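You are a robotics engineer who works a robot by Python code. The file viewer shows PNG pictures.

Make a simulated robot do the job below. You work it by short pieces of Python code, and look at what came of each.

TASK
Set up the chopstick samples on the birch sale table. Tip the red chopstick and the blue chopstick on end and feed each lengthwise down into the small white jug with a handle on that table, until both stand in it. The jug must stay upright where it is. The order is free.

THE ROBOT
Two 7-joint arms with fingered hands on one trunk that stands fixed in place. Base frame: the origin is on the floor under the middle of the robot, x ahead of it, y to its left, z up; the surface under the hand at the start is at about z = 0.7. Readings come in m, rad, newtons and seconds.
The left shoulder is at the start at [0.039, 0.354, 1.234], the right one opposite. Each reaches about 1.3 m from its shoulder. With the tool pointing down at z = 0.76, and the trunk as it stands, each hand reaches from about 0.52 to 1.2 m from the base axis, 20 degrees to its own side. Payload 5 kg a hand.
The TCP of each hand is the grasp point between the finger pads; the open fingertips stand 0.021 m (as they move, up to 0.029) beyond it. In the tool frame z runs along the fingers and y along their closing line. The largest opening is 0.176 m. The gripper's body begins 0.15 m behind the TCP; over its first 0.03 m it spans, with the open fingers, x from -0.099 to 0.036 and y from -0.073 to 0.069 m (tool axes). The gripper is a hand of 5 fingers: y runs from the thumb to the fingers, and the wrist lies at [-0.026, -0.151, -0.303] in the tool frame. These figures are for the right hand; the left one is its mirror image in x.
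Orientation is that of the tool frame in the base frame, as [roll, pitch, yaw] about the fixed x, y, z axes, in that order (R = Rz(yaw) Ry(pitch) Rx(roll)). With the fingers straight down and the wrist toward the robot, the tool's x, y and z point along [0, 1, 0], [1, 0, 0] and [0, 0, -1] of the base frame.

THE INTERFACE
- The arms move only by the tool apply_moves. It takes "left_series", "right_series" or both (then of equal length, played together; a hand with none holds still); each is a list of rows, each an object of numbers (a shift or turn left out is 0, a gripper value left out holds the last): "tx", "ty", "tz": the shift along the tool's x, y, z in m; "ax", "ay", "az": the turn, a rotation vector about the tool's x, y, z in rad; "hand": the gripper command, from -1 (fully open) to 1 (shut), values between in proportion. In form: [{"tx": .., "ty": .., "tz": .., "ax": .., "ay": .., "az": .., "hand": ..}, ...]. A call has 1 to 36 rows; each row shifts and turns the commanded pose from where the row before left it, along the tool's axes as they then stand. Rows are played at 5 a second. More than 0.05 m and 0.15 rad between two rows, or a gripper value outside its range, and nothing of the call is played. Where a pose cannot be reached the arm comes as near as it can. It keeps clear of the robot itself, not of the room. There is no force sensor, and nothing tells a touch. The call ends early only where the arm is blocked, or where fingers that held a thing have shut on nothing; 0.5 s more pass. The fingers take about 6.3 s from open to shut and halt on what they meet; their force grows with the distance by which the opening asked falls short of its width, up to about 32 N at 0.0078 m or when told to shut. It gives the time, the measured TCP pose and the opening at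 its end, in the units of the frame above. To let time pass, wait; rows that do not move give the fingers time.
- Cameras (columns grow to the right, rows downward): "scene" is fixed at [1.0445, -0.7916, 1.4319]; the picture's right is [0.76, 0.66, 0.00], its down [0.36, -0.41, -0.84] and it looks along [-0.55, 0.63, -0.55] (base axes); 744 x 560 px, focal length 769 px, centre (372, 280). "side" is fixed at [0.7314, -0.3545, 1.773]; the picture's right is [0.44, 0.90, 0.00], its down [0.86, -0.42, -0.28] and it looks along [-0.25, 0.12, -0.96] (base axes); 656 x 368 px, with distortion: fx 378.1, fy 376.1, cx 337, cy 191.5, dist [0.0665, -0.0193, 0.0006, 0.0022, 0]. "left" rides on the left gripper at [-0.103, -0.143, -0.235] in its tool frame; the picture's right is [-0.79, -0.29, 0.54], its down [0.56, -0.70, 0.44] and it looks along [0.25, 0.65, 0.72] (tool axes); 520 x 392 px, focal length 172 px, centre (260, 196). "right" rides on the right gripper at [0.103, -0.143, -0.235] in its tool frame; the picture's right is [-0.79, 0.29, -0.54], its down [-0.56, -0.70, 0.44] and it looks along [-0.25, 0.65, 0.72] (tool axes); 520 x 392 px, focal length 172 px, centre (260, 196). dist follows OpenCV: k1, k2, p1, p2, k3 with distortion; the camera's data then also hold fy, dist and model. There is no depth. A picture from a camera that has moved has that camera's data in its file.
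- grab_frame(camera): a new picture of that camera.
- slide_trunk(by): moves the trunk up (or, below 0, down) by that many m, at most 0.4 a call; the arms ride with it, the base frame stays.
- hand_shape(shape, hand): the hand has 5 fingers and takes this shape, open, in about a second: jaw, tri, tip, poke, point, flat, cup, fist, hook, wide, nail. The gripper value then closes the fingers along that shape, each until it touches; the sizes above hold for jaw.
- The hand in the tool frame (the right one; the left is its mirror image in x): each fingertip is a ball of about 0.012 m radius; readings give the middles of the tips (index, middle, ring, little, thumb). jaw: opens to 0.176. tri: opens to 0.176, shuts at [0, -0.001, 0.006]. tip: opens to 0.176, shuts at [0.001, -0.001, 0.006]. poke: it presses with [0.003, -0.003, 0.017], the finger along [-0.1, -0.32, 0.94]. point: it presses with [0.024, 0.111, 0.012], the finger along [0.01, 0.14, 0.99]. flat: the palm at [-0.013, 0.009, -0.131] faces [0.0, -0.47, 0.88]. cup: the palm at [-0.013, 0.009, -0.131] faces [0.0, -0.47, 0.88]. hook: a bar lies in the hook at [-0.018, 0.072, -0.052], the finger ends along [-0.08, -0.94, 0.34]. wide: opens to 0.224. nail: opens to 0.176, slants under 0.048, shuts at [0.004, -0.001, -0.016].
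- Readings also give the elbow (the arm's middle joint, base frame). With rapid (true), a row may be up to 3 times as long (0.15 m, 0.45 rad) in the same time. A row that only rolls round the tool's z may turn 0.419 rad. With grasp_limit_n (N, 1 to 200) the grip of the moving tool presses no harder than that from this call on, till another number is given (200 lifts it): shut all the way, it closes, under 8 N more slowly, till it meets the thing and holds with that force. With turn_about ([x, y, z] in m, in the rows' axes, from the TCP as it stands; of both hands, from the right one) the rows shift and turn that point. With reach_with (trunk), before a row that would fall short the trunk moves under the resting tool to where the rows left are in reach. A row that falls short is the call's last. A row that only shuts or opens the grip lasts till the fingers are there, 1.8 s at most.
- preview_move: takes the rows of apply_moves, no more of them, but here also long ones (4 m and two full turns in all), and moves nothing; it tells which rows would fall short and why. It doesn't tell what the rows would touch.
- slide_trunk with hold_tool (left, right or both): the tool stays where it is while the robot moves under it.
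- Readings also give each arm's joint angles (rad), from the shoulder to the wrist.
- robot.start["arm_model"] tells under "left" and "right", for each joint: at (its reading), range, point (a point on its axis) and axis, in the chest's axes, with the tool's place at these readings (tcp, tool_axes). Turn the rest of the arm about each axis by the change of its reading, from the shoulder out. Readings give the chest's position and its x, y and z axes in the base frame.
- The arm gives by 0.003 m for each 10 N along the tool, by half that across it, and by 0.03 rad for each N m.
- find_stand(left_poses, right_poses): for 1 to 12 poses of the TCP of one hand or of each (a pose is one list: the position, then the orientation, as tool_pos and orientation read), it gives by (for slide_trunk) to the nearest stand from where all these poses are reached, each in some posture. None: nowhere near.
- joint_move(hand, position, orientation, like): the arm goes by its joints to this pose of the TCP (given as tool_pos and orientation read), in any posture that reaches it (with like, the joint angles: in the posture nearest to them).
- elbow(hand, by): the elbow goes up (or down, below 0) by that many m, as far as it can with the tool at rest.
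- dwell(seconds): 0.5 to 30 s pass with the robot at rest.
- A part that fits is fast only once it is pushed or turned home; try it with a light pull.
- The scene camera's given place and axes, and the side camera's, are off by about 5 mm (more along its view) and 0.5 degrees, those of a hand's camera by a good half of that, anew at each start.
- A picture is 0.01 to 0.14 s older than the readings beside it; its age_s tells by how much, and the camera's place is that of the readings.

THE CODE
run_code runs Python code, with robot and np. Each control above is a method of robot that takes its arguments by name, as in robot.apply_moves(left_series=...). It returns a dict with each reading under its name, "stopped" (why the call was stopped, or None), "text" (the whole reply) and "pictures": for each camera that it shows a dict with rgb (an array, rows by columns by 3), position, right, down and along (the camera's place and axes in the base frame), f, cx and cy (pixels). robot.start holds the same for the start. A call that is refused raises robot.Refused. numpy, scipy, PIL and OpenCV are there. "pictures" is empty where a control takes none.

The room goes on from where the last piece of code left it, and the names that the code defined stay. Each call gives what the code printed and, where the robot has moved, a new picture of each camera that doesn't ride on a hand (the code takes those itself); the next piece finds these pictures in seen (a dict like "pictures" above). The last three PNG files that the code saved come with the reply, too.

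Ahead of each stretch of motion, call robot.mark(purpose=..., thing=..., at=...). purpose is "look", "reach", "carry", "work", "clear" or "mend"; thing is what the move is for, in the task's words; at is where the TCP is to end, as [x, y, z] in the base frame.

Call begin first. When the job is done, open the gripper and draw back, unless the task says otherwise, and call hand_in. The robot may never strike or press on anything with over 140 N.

Request:
begin()

```text
The code runs in /workdir/runs/start0.
time_s: 0.0
left_tool_pos: [0.7583, -0.0229, 0.9961]
left_orientation: [3.141, 0.0, 1.573]
left_finger_gap: 0.1757
left_shape: jaw
left_fingertips: [[-0.0111, 0.0998, 0.0066], [0.0187, 0.1001, 0.0074], [0.048, 0.1006, -0.0001], [0.076, 0.0979, -0.0322], [-0.0001, -0.1009, 0.0035]]
left_joint angles: [1.115, 0.017, -0.808, 1.796, 0.319, -2.035, 0.915]
left_elbow: [0.4836, 0.3355, 1.0051]
right_tool_pos: [0.6684, -0.6237, 1.012]
right_orientation: [-3.137, 0.001, 1.574]
right_finger_gap: 0.1756
right_shape: jaw
right_fingertips: [[0.0116, 0.1007, 0.0055], [-0.019, 0.1004, 0.0064], [-0.0487, 0.1009, 0.0008], [-0.075, 0.0984, -0.0319], [-0.0001, -0.1009, 0.0038]]
right_joint angles: [0.604, 1.454, -0.265, 2.068, 1.274, -1.288, 0.543]
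right_elbow: [0.1031, -0.8486, 1.1922]
trunk travel left (down, up): [-0.394, 0.407]
chest position: [0.0359, -0.001, 1.2342]
chest axes: [[0.9961, 0.0, -0.0878], [0.0, 1.0, 0.0001], [0.0878, -0.0001, 0.9961]]
at 0 s; pictures: scene, side
```

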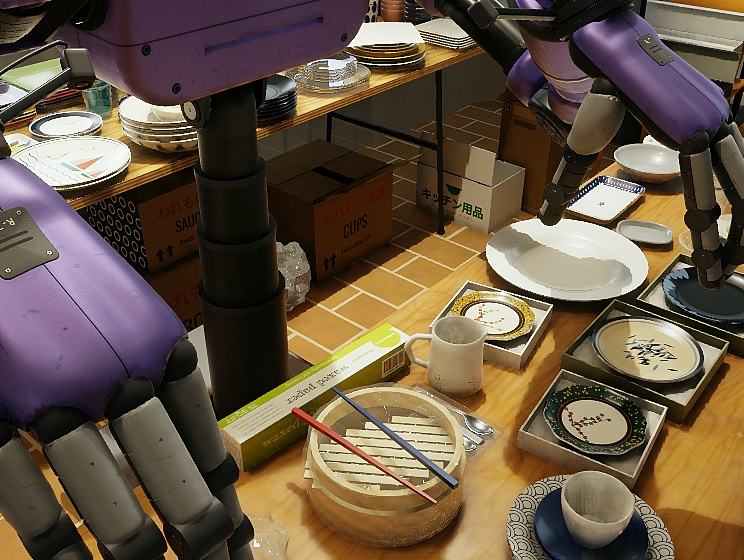

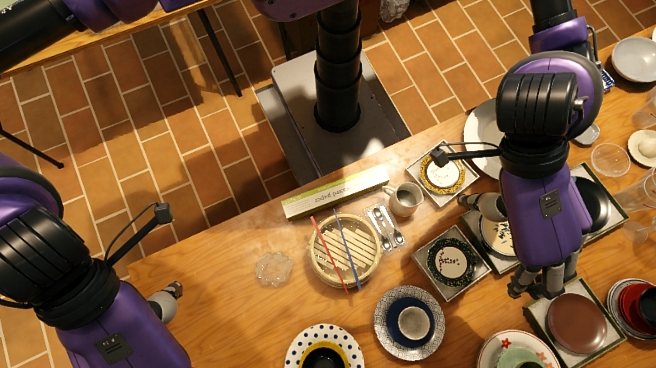

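```python
from PIL import Image
import cv2
print(robot.start.keys())
P={}
for c in ['scene','side','left','right']:
    r=robot.grab_frame(camera=c)
    p=r['pictures'][c]; P[c]=p
    print(c,{k:v for k,v in p.items() if k!='rgb'})
    Image.fromarray(p['rgb']).save(f'{c}0.png')
def crop(p,box,s,name):
    im=Image.fromarray(p['rgb']).crop(box); im=im.resize((im.width*s,im.height*s),Image.BICUBIC); im.save(name)
crop(P['scene'],(270,290,530,560),4,'a.png')
crop(P['side'],(290,160,450,310),7,'b.png')
crop(P['right'],(0,0,520,392),2,'c.png')
print(robot.start['arm_model'])
```

```text
dict_keys(['stopped', 'text', 'time_s', 'left_tool_pos', 'left_orientation', 'left_finger_gap', 'left_shape', 'left_fingertips', 'left_joint angles', 'left_elbow', 'right_tool_pos', 'right_orientation', 'right_finger_gap', 'right_shape', 'right_fingertips', 'right_joint angles', 'right_elbow', 'trunk travel left (down, up)', 'chest position', 'chest axes', 'pictures', 'arm_model'])
scene {'position': array([ 1.0445, -0.7916,  1.4319]), 'right': array([0.755 , 0.6558, 0.    ]), 'down': array([ 0.3604, -0.415 , -0.8354]), 'along': array([-0.5478,  0.6307, -0.5496]), 'f': 769.3, 'cx': 372.0, 'cy': 280.0, 'age_s': 0.124}
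side {'position': array([ 0.7314, -0.3545,  1.773 ]), 'right': array([0.4397, 0.8982, 0.    ]), 'down': array([ 0.8617, -0.4218, -0.2819]), 'along': array([-0.2532,  0.1239, -0.9594]), 'f': 378.1, 'cx': 337.0, 'cy': 191.5, 'fy': 376.1, 'dist': array([ 0.0665, -0.0193,  0.0006,  0.0022,  0.    ]), 'model': 'radial', 'age_s': 0.122}
left {'position': array([ 0.615 , -0.1254,  1.2317]), 'right': array([-0.2862, -0.7914, -0.5402]), 'down': array([-0.7037,  0.5563, -0.4421]), 'along': array([ 0.6503,  0.2536, -0.716 ]), 'f': 172.4, 'cx': 260.0, 'cy': 196.0, 'age_s': 0.12}
right {'position': array([ 0.5256, -0.5212,  1.2475]), 'right': array([ 0.2948, -0.7896,  0.5381]), 'down': array([-0.7029, -0.5607, -0.4377]), 'along': array([ 0.6473, -0.2492, -0.7204]), 'f': 172.4, 'cx': 260.0, 'cy': 196.0, 'age_s': 0.108}
{'left': {'at': [1.11527, 0.01658, -0.80791, 1.79525, 0.31852, -2.03436, 0.91473], 'range': [[-1.15192, 2.96706], [-0.40143, 2.56563], [-2.56563, 2.56563], [0.03491, 2.51327], [-2.86234, 2.86234], [-2.00713, 2.00713], [-3.00197, 3.00197]], 'point': [[0.0023, 0.2685, -0.0007], [0.0023, 0.3543, -0.0007], [0.1377, 0.3568, -0.0646], [0.4649, 0.336, -0.191], [0.5141, 0.2262, -0.0981], [0.5445, 0.0043, 0.121], [0.5819, 0.0043, 0.0806]], 'axis': [[0.0, -1.0, 0.0001], [0.4269, 0.0001, 0.9043], [-0.9042, -0.0166, 0.4269], [-0.2983, -0.6909, -0.6585], [-0.097, 0.7083, -0.6992], [-0.5806, -0.6109, -0.5382], [-0.6797, -0.0003, 0.7335]], 'slides': [False, False, False, False, False, False, False], 'tcp': [0.7251, -0.0219, -0.1648], 'tool_axes': [[-0.0009, 1.0, -0.0005], [0.9949, 0.001, 0.1013], [0.1013, -0.0004, -0.9949]]}, 'right': {'at': [0.60301, 1.45386, -0.26599, 2.06769, 1.27409, -1.28753, 0.54262], 'range': [[-1.15192, 2.96706], [-0.40143, 2.56563], [-2.56563, 2.56563], [0.03491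, 2.51327], [-2.86234, 2.86234], [-2.00713, 2.00713], [-3.00197, 3.00197]], 'point': [[0.0023, -0.2682, -0.0006], [0.0023, -0.354, -0.0006], [0.0124, -0.5027, -0.0148], [0.0705, -0.8487, -0.0353], [0.2059, -0.8064, 0.0191], [0.4541, -0.6496, 0.1285], [0.4913, -0.6495, 0.088]], 'axis': [[0.0, -1.0, 0.0001], [-0.8154, -0.0001, -0.5789], [0.0675, -0.9932, -0.095], [-0.3403, -0.1125, 0.9336], [0.7923, 0.5005, 0.3491], [0.3848, -0.8538, 0.3506], [0.6761, 0.0022, -0.7368]], 'slides': [False, False, False, False, False, False, False], 'tcp': [0.6333, -0.6229, -0.1582], 'tool_axes': [[-0.0052, 1.0, -0.0018], [0.9953, 0.0053, 0.0965], [0.0966, -0.0013, -0.9953]]}}
at 0 s; pictures: a.png, b.png, c.png
```

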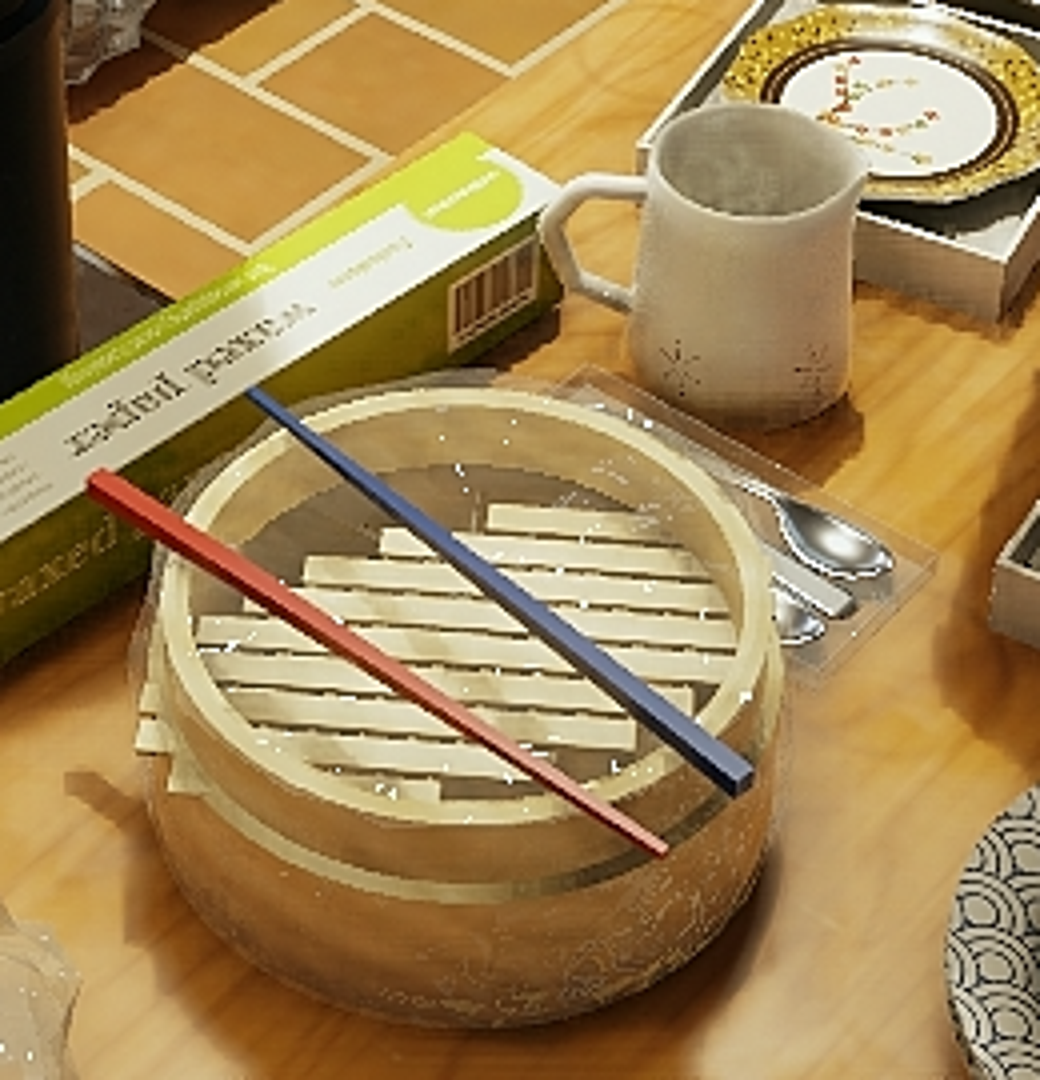

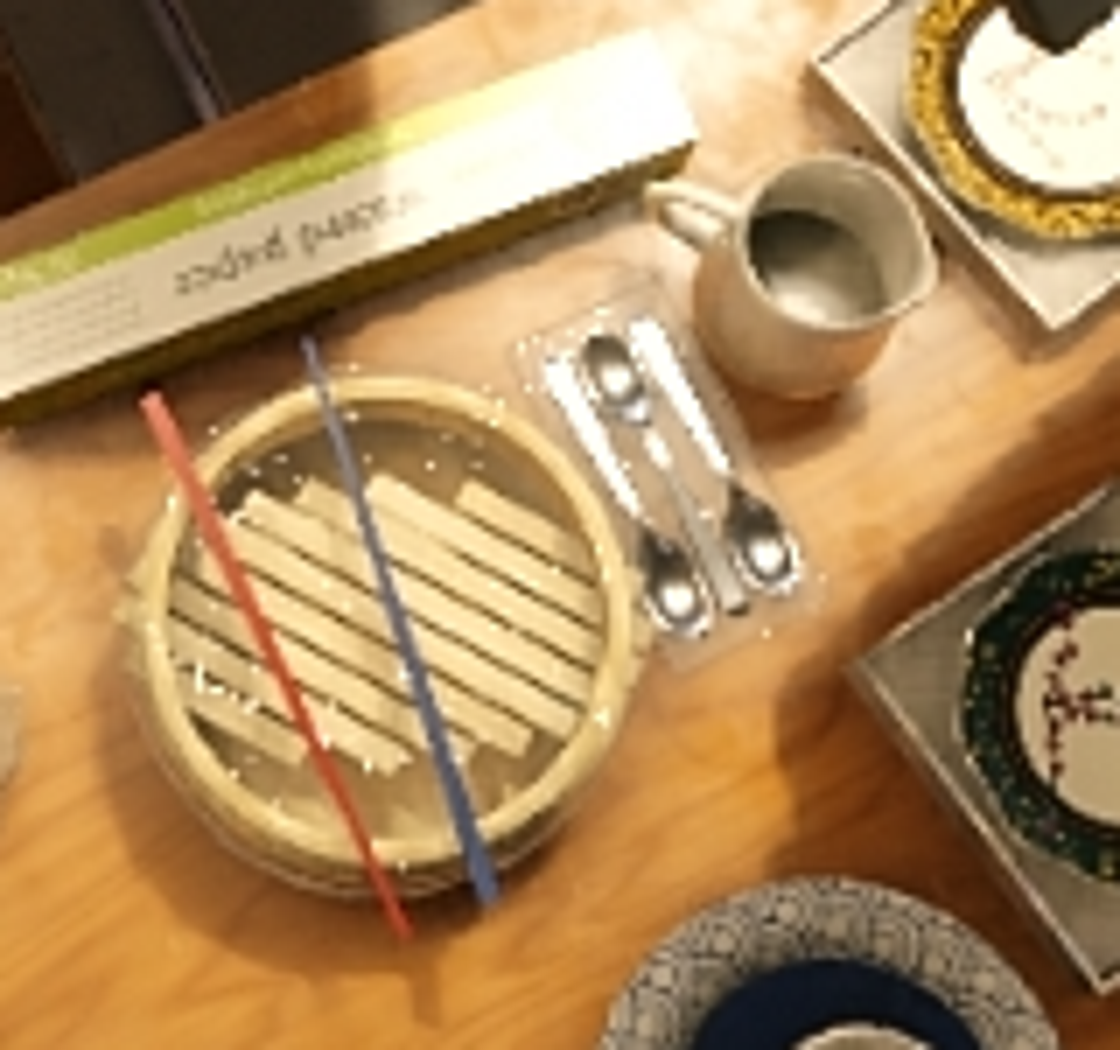

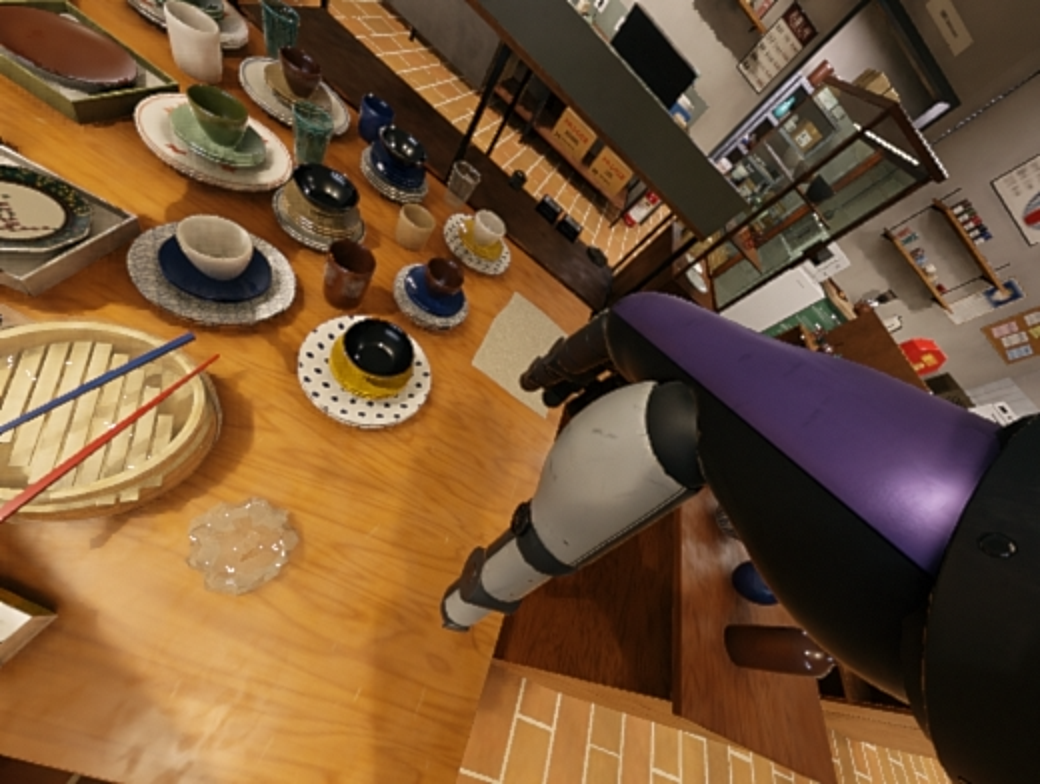

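```python
from scipy.spatial.transform import Rotation as Rot
def ray(p,u,v):
    fy=p.get('fy',p['f'])
    if 'dist' in p:
        K=np.array([[p['f'],0,p['cx']],[0,fy,p['cy']],[0,0,1]])
        x,y=cv2.undistortPoints(np.array([[[u,v]]],float),K,np.array(p['dist'],float))[0,0]
    else: x,y=(u-p['cx'])/p['f'],(v-p['cy'])/fy
    d=x*np.array(p['right'])+y*np.array(p['down'])+np.array(p['along'])
    return np.array(p['position']),d/np.linalg.norm(d)
def proj(p,X):
    X=np.atleast_2d(X)-np.array(p['position'])
    c=np.stack([X@p['right'],X@p['down'],X@p['along']],1)
    fy=p.get('fy',p['f'])
    K=np.array([[p['f'],0,p['cx']],[0,fy,p['cy']],[0,0,1]])
    return cv2.projectPoints(c,np.zeros(3),np.zeros(3),K,np.array(p.get('dist',np.zeros(5)),float))[0][:,0]
def tri(rs):
    A=np.zeros((3,3));b=np.zeros(3)
    for o,d in rs:
        M=np.eye(3)-np.outer(d,d);A+=M;b+=M@o
    X=np.linalg.solve(A,b)
    return X,[round(float(np.linalg.norm(np.cross(X-o,d))),4) for o,d in rs]
def onz(p,u,v,z):
    o,d=ray(p,u,v); return o+d*(z-o[2])/d[2]
np.set_printoptions(precision=4,suppress=True)
S=lambda u,v:ray(P['scene'],270+u/4-.5,290+v/4-.5)
D=lambda u,v:ray(P['side'],290+u/7-.5,160+v/7-.5)
R_=lambda u,v:ray(P['right'],u/2-.5,v/2-.5)
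print('red thick',tri([S(95,480),D(149,398)]))
print('red thin',tri([S(665,851),D(406,936)]),tri([S(665,851),D(406,936),R_(219,356)]))
print('blue thin',tri([S(250,391),D(307,340)]))
print('blue thick',tri([S(742,780),D(488,900)]),tri([S(742,780),D(488,900),R_(193,338)]))
print('spout',tri([S(866,172),D(936,270)]))
print('rim c',tri([S(756,162),D(832,242)]))
print('box corner',tri([S(1003,262),D(1055,326)]))
crop(P['left'],(0,0,520,392),2,'c.png')
crop(P['scene'],(0,0,744,560),2,'a.png')
crop(P['side'],(0,0,656,368),2,'b.png')
```

```text
red thick (array([ 0.5003, -0.3184,  0.7687]), [0.0022, 0.0022])
red thin (array([ 0.7239, -0.3194,  0.7696]), [0.0018, 0.0018]) (array([ 0.722 , -0.3159,  0.7675]), [0.0022, 0.0046, 0.0054])
blue thin (array([ 0.5052, -0.253 ,  0.7648]), [0.0019, 0.0019])
blue thick (array([ 0.7258, -0.2869,  0.7715]), [0.002, 0.002]) (array([ 0.724 , -0.2835,  0.7699]), [0.0023, 0.0044, 0.0052])
spout (array([ 0.5871, -0.0168,  0.7592]), [0.0016, 0.0016])
rim c (array([ 0.5615, -0.0509,  0.7705]), [0.0021, 0.0021])
box corner (array([0.6213, 0.0324, 0.7058]), [0.0009, 0.0009])
at 0 s; pictures: c.png, a.png, b.png
```

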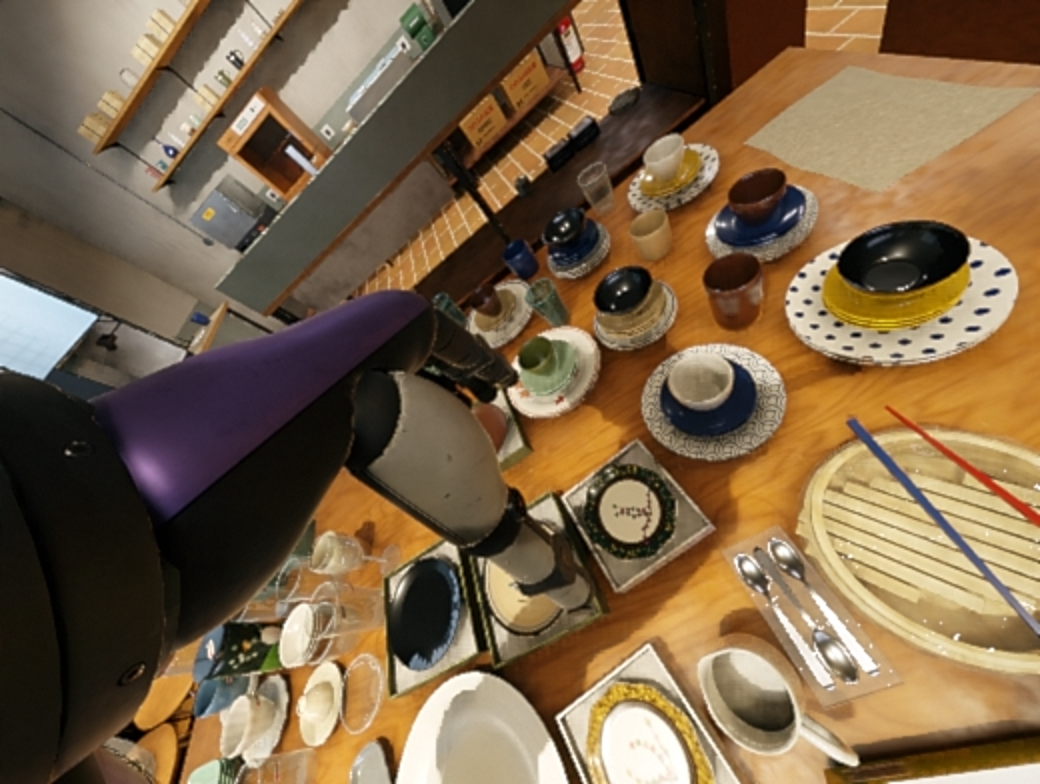

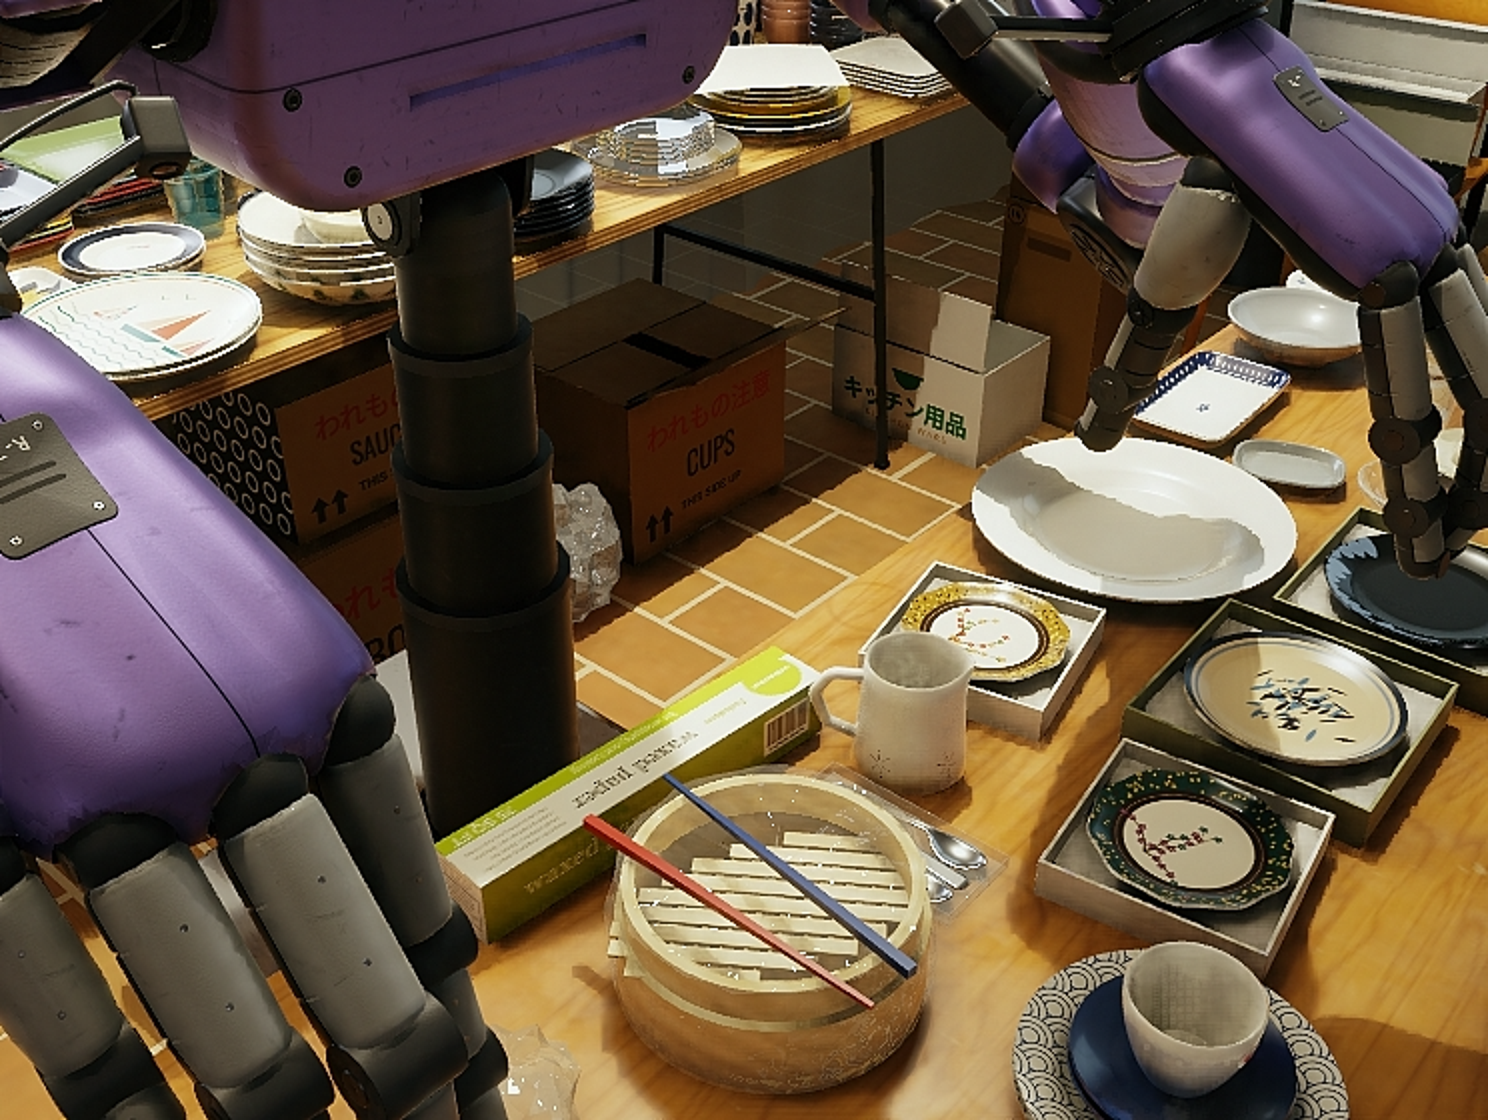

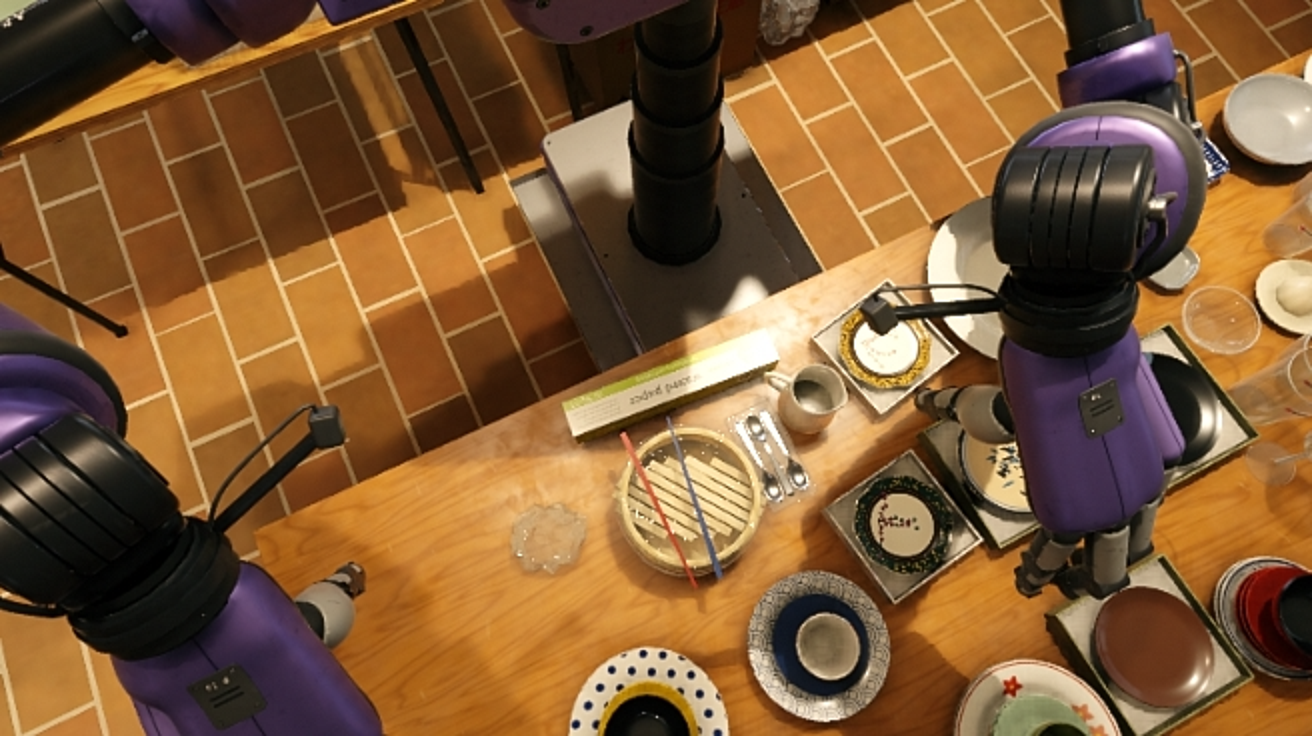

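```python
def grab(c,n=1):
    ps=[robot.grab_frame(camera=c)['pictures'][c] for _ in range(n)]
    p=dict(ps[-1]); p['rgb']=np.mean([q['rgb'] for q in ps],0).round().astype(np.uint8); return p
for c in P: P[c]=grab(c,3)
crop(P['scene'],(395,305,505,405),10,'a.png')
crop(P['left'],(335,190,520,392),6,'b.png')
crop(P['right'],(0,90,230,310),5,'c.png')
print(robot.grab_frame(camera='side')['text'])
```

```text
taken
at 0 s; pictures: a.png, b.png, c.png
```

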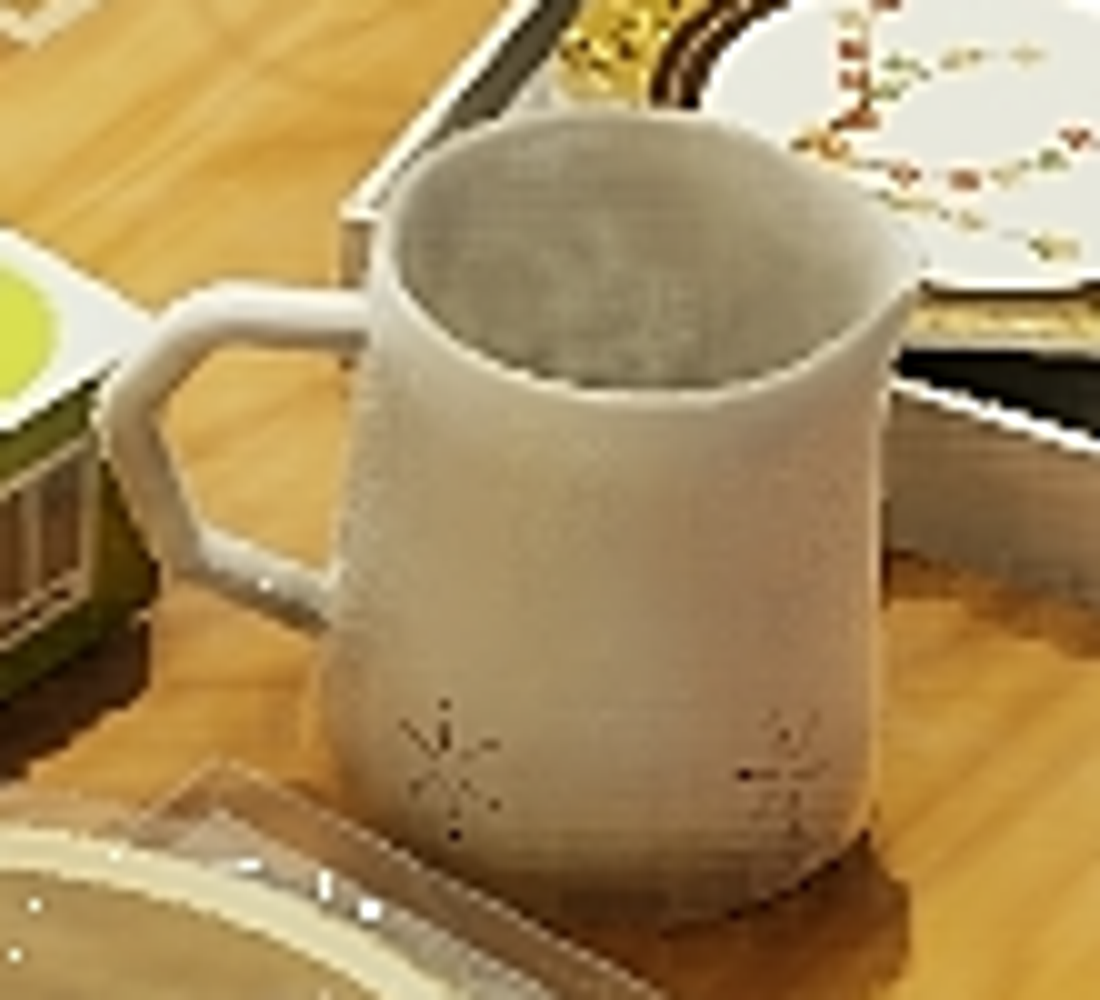

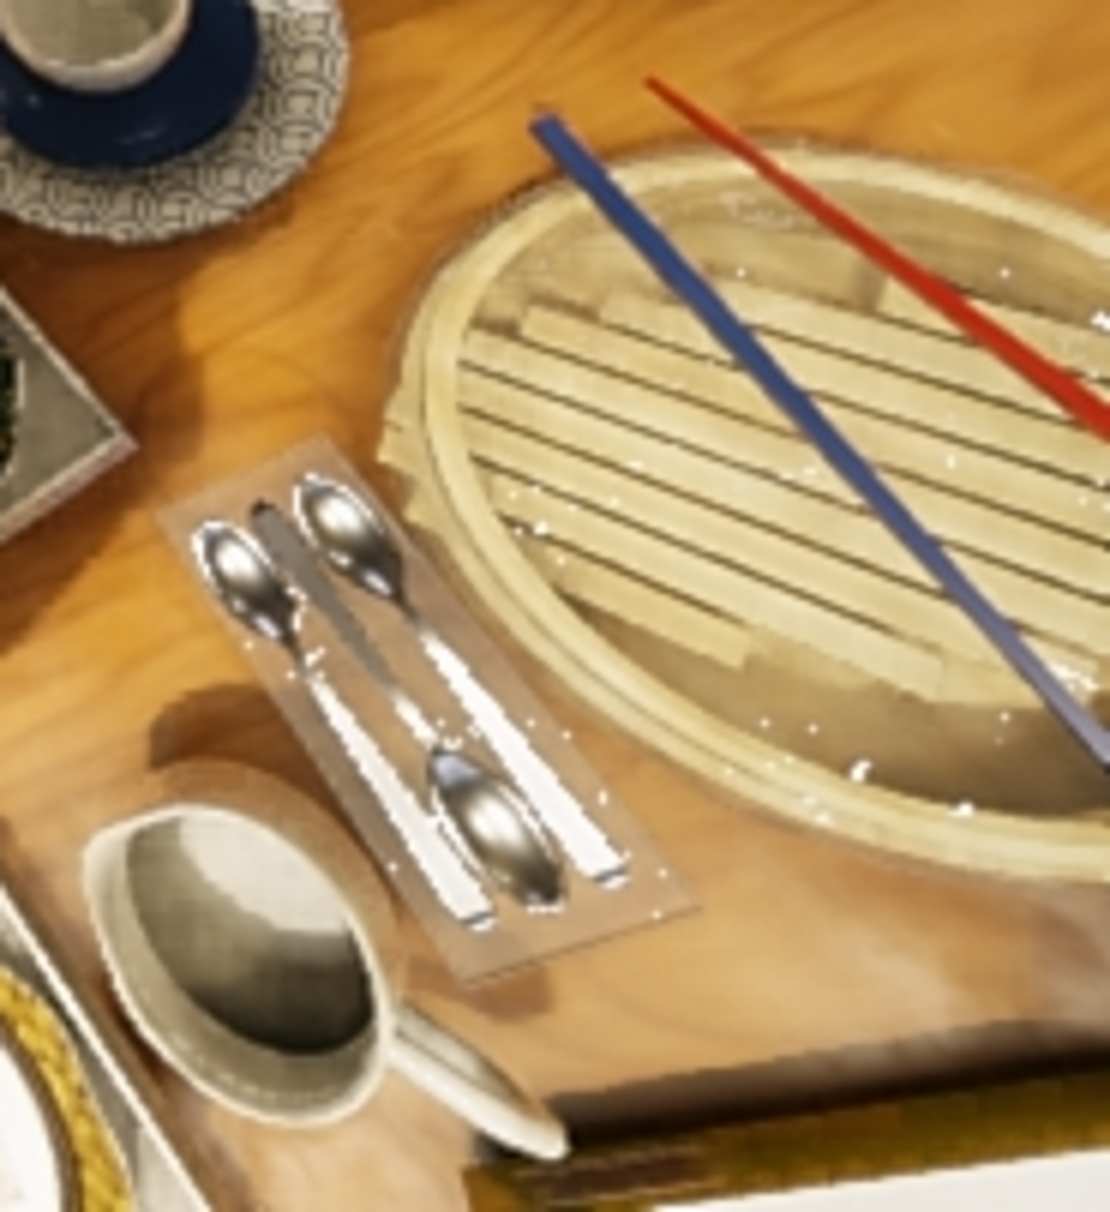

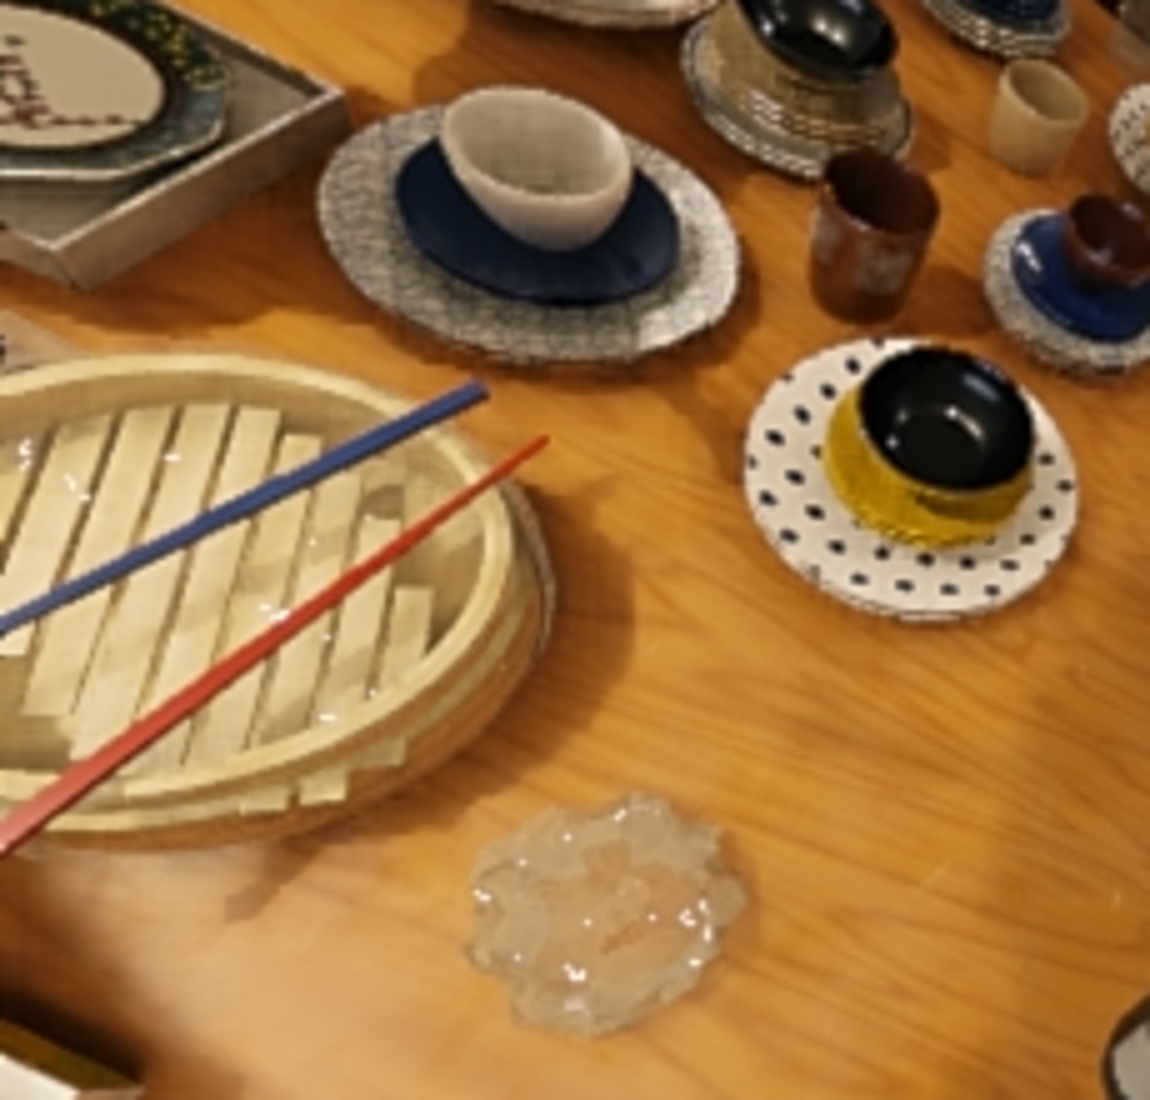

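```python
from scipy.optimize import least_squares
from scipy.ndimage import map_coordinates
def centerline(p,a,b,col,n=30,hw=7,t0=.05,t1=.95):
    im=p['rgb'].astype(float); r,g,bl=im[...,0],im[...,1],im[...,2]; s=r+g+bl+1
    sc=(r-g)/s if col=='red' else (bl-r)/s
    a=np.array(a,float);b=np.array(b,float);d=(b-a)/np.linalg.norm(b-a);nn=np.array([-d[1],d[0]])
    out=[];ts=np.linspace(-hw,hw,141)
    for t in np.linspace(t0,t1,n):
        c=a+(b-a)*t; pts=c+ts[:,None]*nn
        if pts.min()<1 or pts[:,0].max()>im.shape[1]-1 or pts[:,1].max()>im.shape[0]-1: continue
        v=map_coordinates(sc,[pts[:,1]-.5,pts[:,0]-.5],order=1)
        bg=(np.median(v[:15])+np.median(v[-15:]))/2; pk=v.max()
        if pk-bg<.1: continue
        m=v>(bg+pk)/2
        out.append([*(c+ts[m].mean()*nn),m.sum()*(ts[1]-ts[0]),t])
    return np.array(out)
s4=lambda u,v:(270+u/4,290+v/4); d7=lambda u,v:(290+u/7,160+v/7); l6=lambda u,v:(335+u/6,190+v/6); r5=lambda u,v:(u/5,90+v/5); h2=lambda u,v:(u/2,v/2); s10=lambda u,v:(395+u/10,305+v/10)
pts={'rk':{'scene':s4(95,480),'side':d7(149,398)},
'rn':{'scene':s4(665,851),'side':d7(406,936),'left':l6(648,80),'right':r5(548,438)},
'bn':{'scene':s4(250,391),'side':d7(307,340)},
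'bk':{'scene':s4(742,780),'side':d7(488,900),'left':l6(541,119),'right':r5(485,388)},
'c1':{'scene':h2(1038,862),'side':d7(852,665),'left':l6(128,443),'right':r5(58,250)},
'c2':{'scene':h2(1270,960),'side':h2(893,601),'left':h2(639,441),'right':r5(343,92)},
'sp':{'scene':s10(922,255),'side':d7(938,270),'left':l6(84,850)},
'bag':{'scene':s4(938,555),'left':l6(157,510)},
'bag2':{'scene':s10(222,762),'left':l6(467,985)},
'cup':{'scene':h2(1195,1001),'side':h2(827,646),'left':h2(700,378),'right':r5(537,146)},
'bowl':{'left':h2(903,256),'right':r5(946,419)},
}
L={('red','scene'):centerline(P['scene'],pts['rk']['scene'],pts['rn']['scene'],'red',hw=9),
('red','side'):centerline(P['side'],pts['rk']['side'],pts['rn']['side'],'red',hw=5),
('red','left'):centerline(P['left'],l6(1110,425),pts['rn']['left'],'red',hw=6,t1=.72),
('red','right'):centerline(P['right'],r5(0,842),pts['rn']['right'],'red',hw=6,t1=.88),
('blue','scene'):centerline(P['scene'],pts['bk']['scene'],pts['bn']['scene'],'blue',hw=9),
('blue','side'):centerline(P['side'],pts['bk']['side'],pts['bn']['side'],'blue',hw=5),
('blue','left'):centerline(P['left'],pts['bk']['left'],l6(1110,762),'blue',hw=6),
('blue','right'):centerline(P['right'],pts['bk']['right'],r5(0,627),'blue',hw=6)}
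cams=list(P); names=list(pts)
def adj(p,x):
    q=dict(p); R=Rot.from_rotvec(x[3:6]).as_matrix()
    q['position']=p['position']+x[:3]
    for k in['right','down','along']: q[k]=R@p[k]
    return q
X0=np.array([tri([ray(P[c],*uv) for c,uv in pts[n].items()])[0] for n in names])
def res(x):
    Q={c:adj(P[c],x[6*i:6*i+6]) for i,c in enumerate(cams)}; X=dict(zip(names,x[24:].reshape(-1,3)))
    r=[]
    for i,c in enumerate(cams):
        k=1 if i<2 else .6
        r+=list(x[6*i:6*i+3]/(.004*k))+list(x[6*i+3:6*i+6]/(.006*k))
    for n in names:
        for c,uv in pts[n].items(): r+=list((proj(Q[c],X[n])[0]-uv)/.6)
    for (col,c),l in L.items():
        a,b=proj(Q[c],[X[col[0]+'k'],X[col[0]+'n']]); d=(b-a)/np.linalg.norm(b-a)
        r+=list(((l[:,:2]-a)@[-d[1],d[0]])/1.0)
    return np.array(r)
sol=least_squares(res,np.r_[np.zeros(24),X0.ravel()],loss='soft_l1',x_scale=.005)
x=sol.x; Q={c:adj(P[c],x[6*i:6*i+6]) for i,c in enumerate(cams)}; X=dict(zip(names,x[24:].reshape(-1,3))); CORR={c:x[6*i:6*i+6] for i,c in enumerate(cams)}
cov=np.linalg.inv(sol.jac.T@sol.jac); sd=np.sqrt(np.diag(cov))
print(CORR)
for i,n in enumerate(names): print(n,X[n],sd[24+3*i:27+3*i],{c:(proj(Q[c],X[n])[0]-uv).round(1) for c,uv in pts[n].items()})
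print(np.linalg.norm(X['rk']-X['rn']),np.linalg.norm(X['bk']-X['bn']))
rim={'scene':[s10(*a) for a in[(388,240),(420,310),(500,370),(600,397),(700,400),(780,380),(430,160),(520,118),(620,110),(700,117)]],
'left':[l6(*a) for a in[(200,808),(280,830),(345,900),(385,1000),(372,1075),(320,1115),(240,1105),(170,1050)]],
'side':[d7(*a) for a in[(742,240),(765,190),(820,160),(880,175),(765,300),(830,330)]]}
def circ(obs,x0):
    f=lambda x:np.array([np.linalg.norm(onz(Q[c],*uv,x[2])[:2]-x[:2])-x[3] for c in obs for uv in obs[c]])
    s=least_squares(f,x0); return s.x,np.abs(s.fun).max()
J,e=circ(rim,[.56,-.05,.77,.033]);print('jug rim',J,e)
for z in[.67,.675,.68,.685,.69,.7]: print(z,[round(np.linalg.norm(onz(Q['scene'],*s10(*a),z)[:2]-J[:2]),4) for a in[(650,928),(730,912),(810,880),(865,830)]])
print('steamer',circ({'scene':[s4(*a) for a in[(178,600),(230,720),(400,808),(600,795),(730,690),(752,580),(640,435),(480,397),(330,420)]],'left':[l6(*a) for a in[(445,350),(500,230),(700,165),(950,190),(480,520),(620,690),(850,820),(1050,860)]],'right':[r5(*a) for a in[(100,372),(300,375),(480,480),(490,600),(350,735),(200,792)]]},[.61,-.27,.76,.09]))
print('slat',tri([ray(Q['scene'],*s4(635,748)),ray(Q['left'],*l6(605,292))]),tri([ray(Q['scene'],*s4(488,506)),ray(Q['left'],*l6(742,667))]))
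for k in[('red','scene'),('blue','left'),('red','right')]: print(k,L[k][::4,2:].T)
```

```text
{'scene': array([-0.0015,  0.0001,  0.0002,  0.0034,  0.0039, -0.0001]), 'side': array([-0.0005, -0.0003, -0.0002,  0.0003, -0.0018,  0.0022]), 'left': array([-0.0019,  0.0014,  0.0002,  0.0019,  0.    ,  0.0004]), 'right': array([ 0.0053, -0.0012, -0.0002, -0.0061, -0.0001, -0.0032])}
rk [ 0.5034 -0.3197  0.7753] [0.0035 0.0027 0.005 ] {'scene': array([-0.5,  1.8]), 'side': array([ 0.1, -0. ])}
rn [ 0.724  -0.3198  0.7747] [0.003  0.0026 0.0047] {'scene': array([-0.5,  1.6]), 'side': array([-0.1, -0.5]), 'left': array([-0. , -0.2]), 'right': array([ 0.2, -0.2])}
bn [ 0.5096 -0.2553  0.7761] [0.0034 0.0027 0.005 ] {'scene': array([ 0.2, -0.3]), 'side': array([0. , 0.1])}
bk [ 0.727  -0.2868  0.7798] [0.003  0.0026 0.0047] {'scene': array([ 0.6, -0.3]), 'side': array([ 0.4, -0.2]), 'left': array([ 0., -0.]), 'right': array([-0.6, -0.4])}
c1 [ 0.7062 -0.1116  0.7192] [0.0031 0.0036 0.0062] {'scene': array([ 0.2, -0.1]), 'side': array([ 0.4, -1.4]), 'left': array([ 0.3, -0.8]), 'right': array([0. , 0.6])}
c2 [ 0.8561 -0.0894  0.7166] [0.0033 0.0036 0.0058] {'scene': array([-0.4, -0.1]), 'side': array([0.9, 0.9]), 'left': array([-0.8, -0.2]), 'right': array([-0.,  1.])}
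sp [ 0.595  -0.0276  0.7807] [0.0034 0.004  0.0066] {'scene': array([ 0.5, -0.1]), 'side': array([-0.6,  1.6]), 'left': array([0.1, 0.7])}
bag [ 0.6813 -0.1045  0.7021] [0.0032 0.0035 0.0064] {'scene': array([ 0.2, -0. ]), 'left': array([0.3, 0.1])}
bag2 [ 0.5304 -0.1022  0.6993] [0.0036 0.0035 0.0071] {'scene': array([-0.1, -0. ]), 'left': array([-0.1, -0. ])}
cup [ 0.8558 -0.2063  0.7818] [0.0031 0.0029 0.0049] {'scene': array([ 0.2, -0.3]), 'side': array([-0.1, -0.4]), 'left': array([-0. ,  0.2]), 'right': array([1.4, 0.9])}
bowl [ 0.8495 -0.4501  0.7895] [0.0036 0.003  0.0055] {'left': array([-0. , -0.1]), 'right': array([-0.1,  0.1])}
0.22067547737356646 0.21971096967160028
jug rim [ 0.5643 -0.0557  0.7822  0.0346] 0.0019035343129760601
0.67 [np.float64(0.0177), np.float64(0.0235), np.float64(0.033), np.float64(0.0424)]
0.675 [np.float64(0.0226), np.float64(0.0262), np.float64(0.0334), np.float64(0.0409)]
0.68 [np.float64(0.0278), np.float64(0.0298), np.float64(0.0348), np.float64(0.0403)]
0.685 [np.float64(0.0331), np.float64(0.034), np.float64(0.037), np.float64(0.0404)]
0.69 [np.float64(0.0386), np.float64(0.0385), np.float64(0.04), np.float64(0.0415)]
0.7 [np.float64(0.0496), np.float64(0.0484), np.float64(0.0475), np.float64(0.0457)]
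steamer (array([ 0.6133, -0.2733,  0.7678,  0.0891]), np.float64(0.005240975614702936))
slat (array([ 0.6784, -0.2705,  0.7439]), [0.0001, 0.0001]) (array([ 0.5801, -0.2199,  0.7439]), [0.0, 0.0])
('red', 'scene') [[3.2143 2.9571 2.7    2.8286 2.7    1.6714 1.5429 1.4143]
 [0.05   0.1741 0.2983 0.4224 0.5466 0.6707 0.7948 0.919 ]]
('blue', 'left') [[4.4571 3.6857 3.5143 3.2571 3.5143 3.2571 3.2571 4.8   ]
 [0.05   0.1741 0.2983 0.4224 0.5466 0.6707 0.7948 0.919 ]]
('red', 'right') [[2.1429 5.5714 4.8    4.3714 3.6    3.0857 3.1714 2.2286]
 [0.05   0.1645 0.279  0.3934 0.5079 0.6224 0.7369 0.8514]]
at 0 s; pictures: none, as the robot has not moved
```

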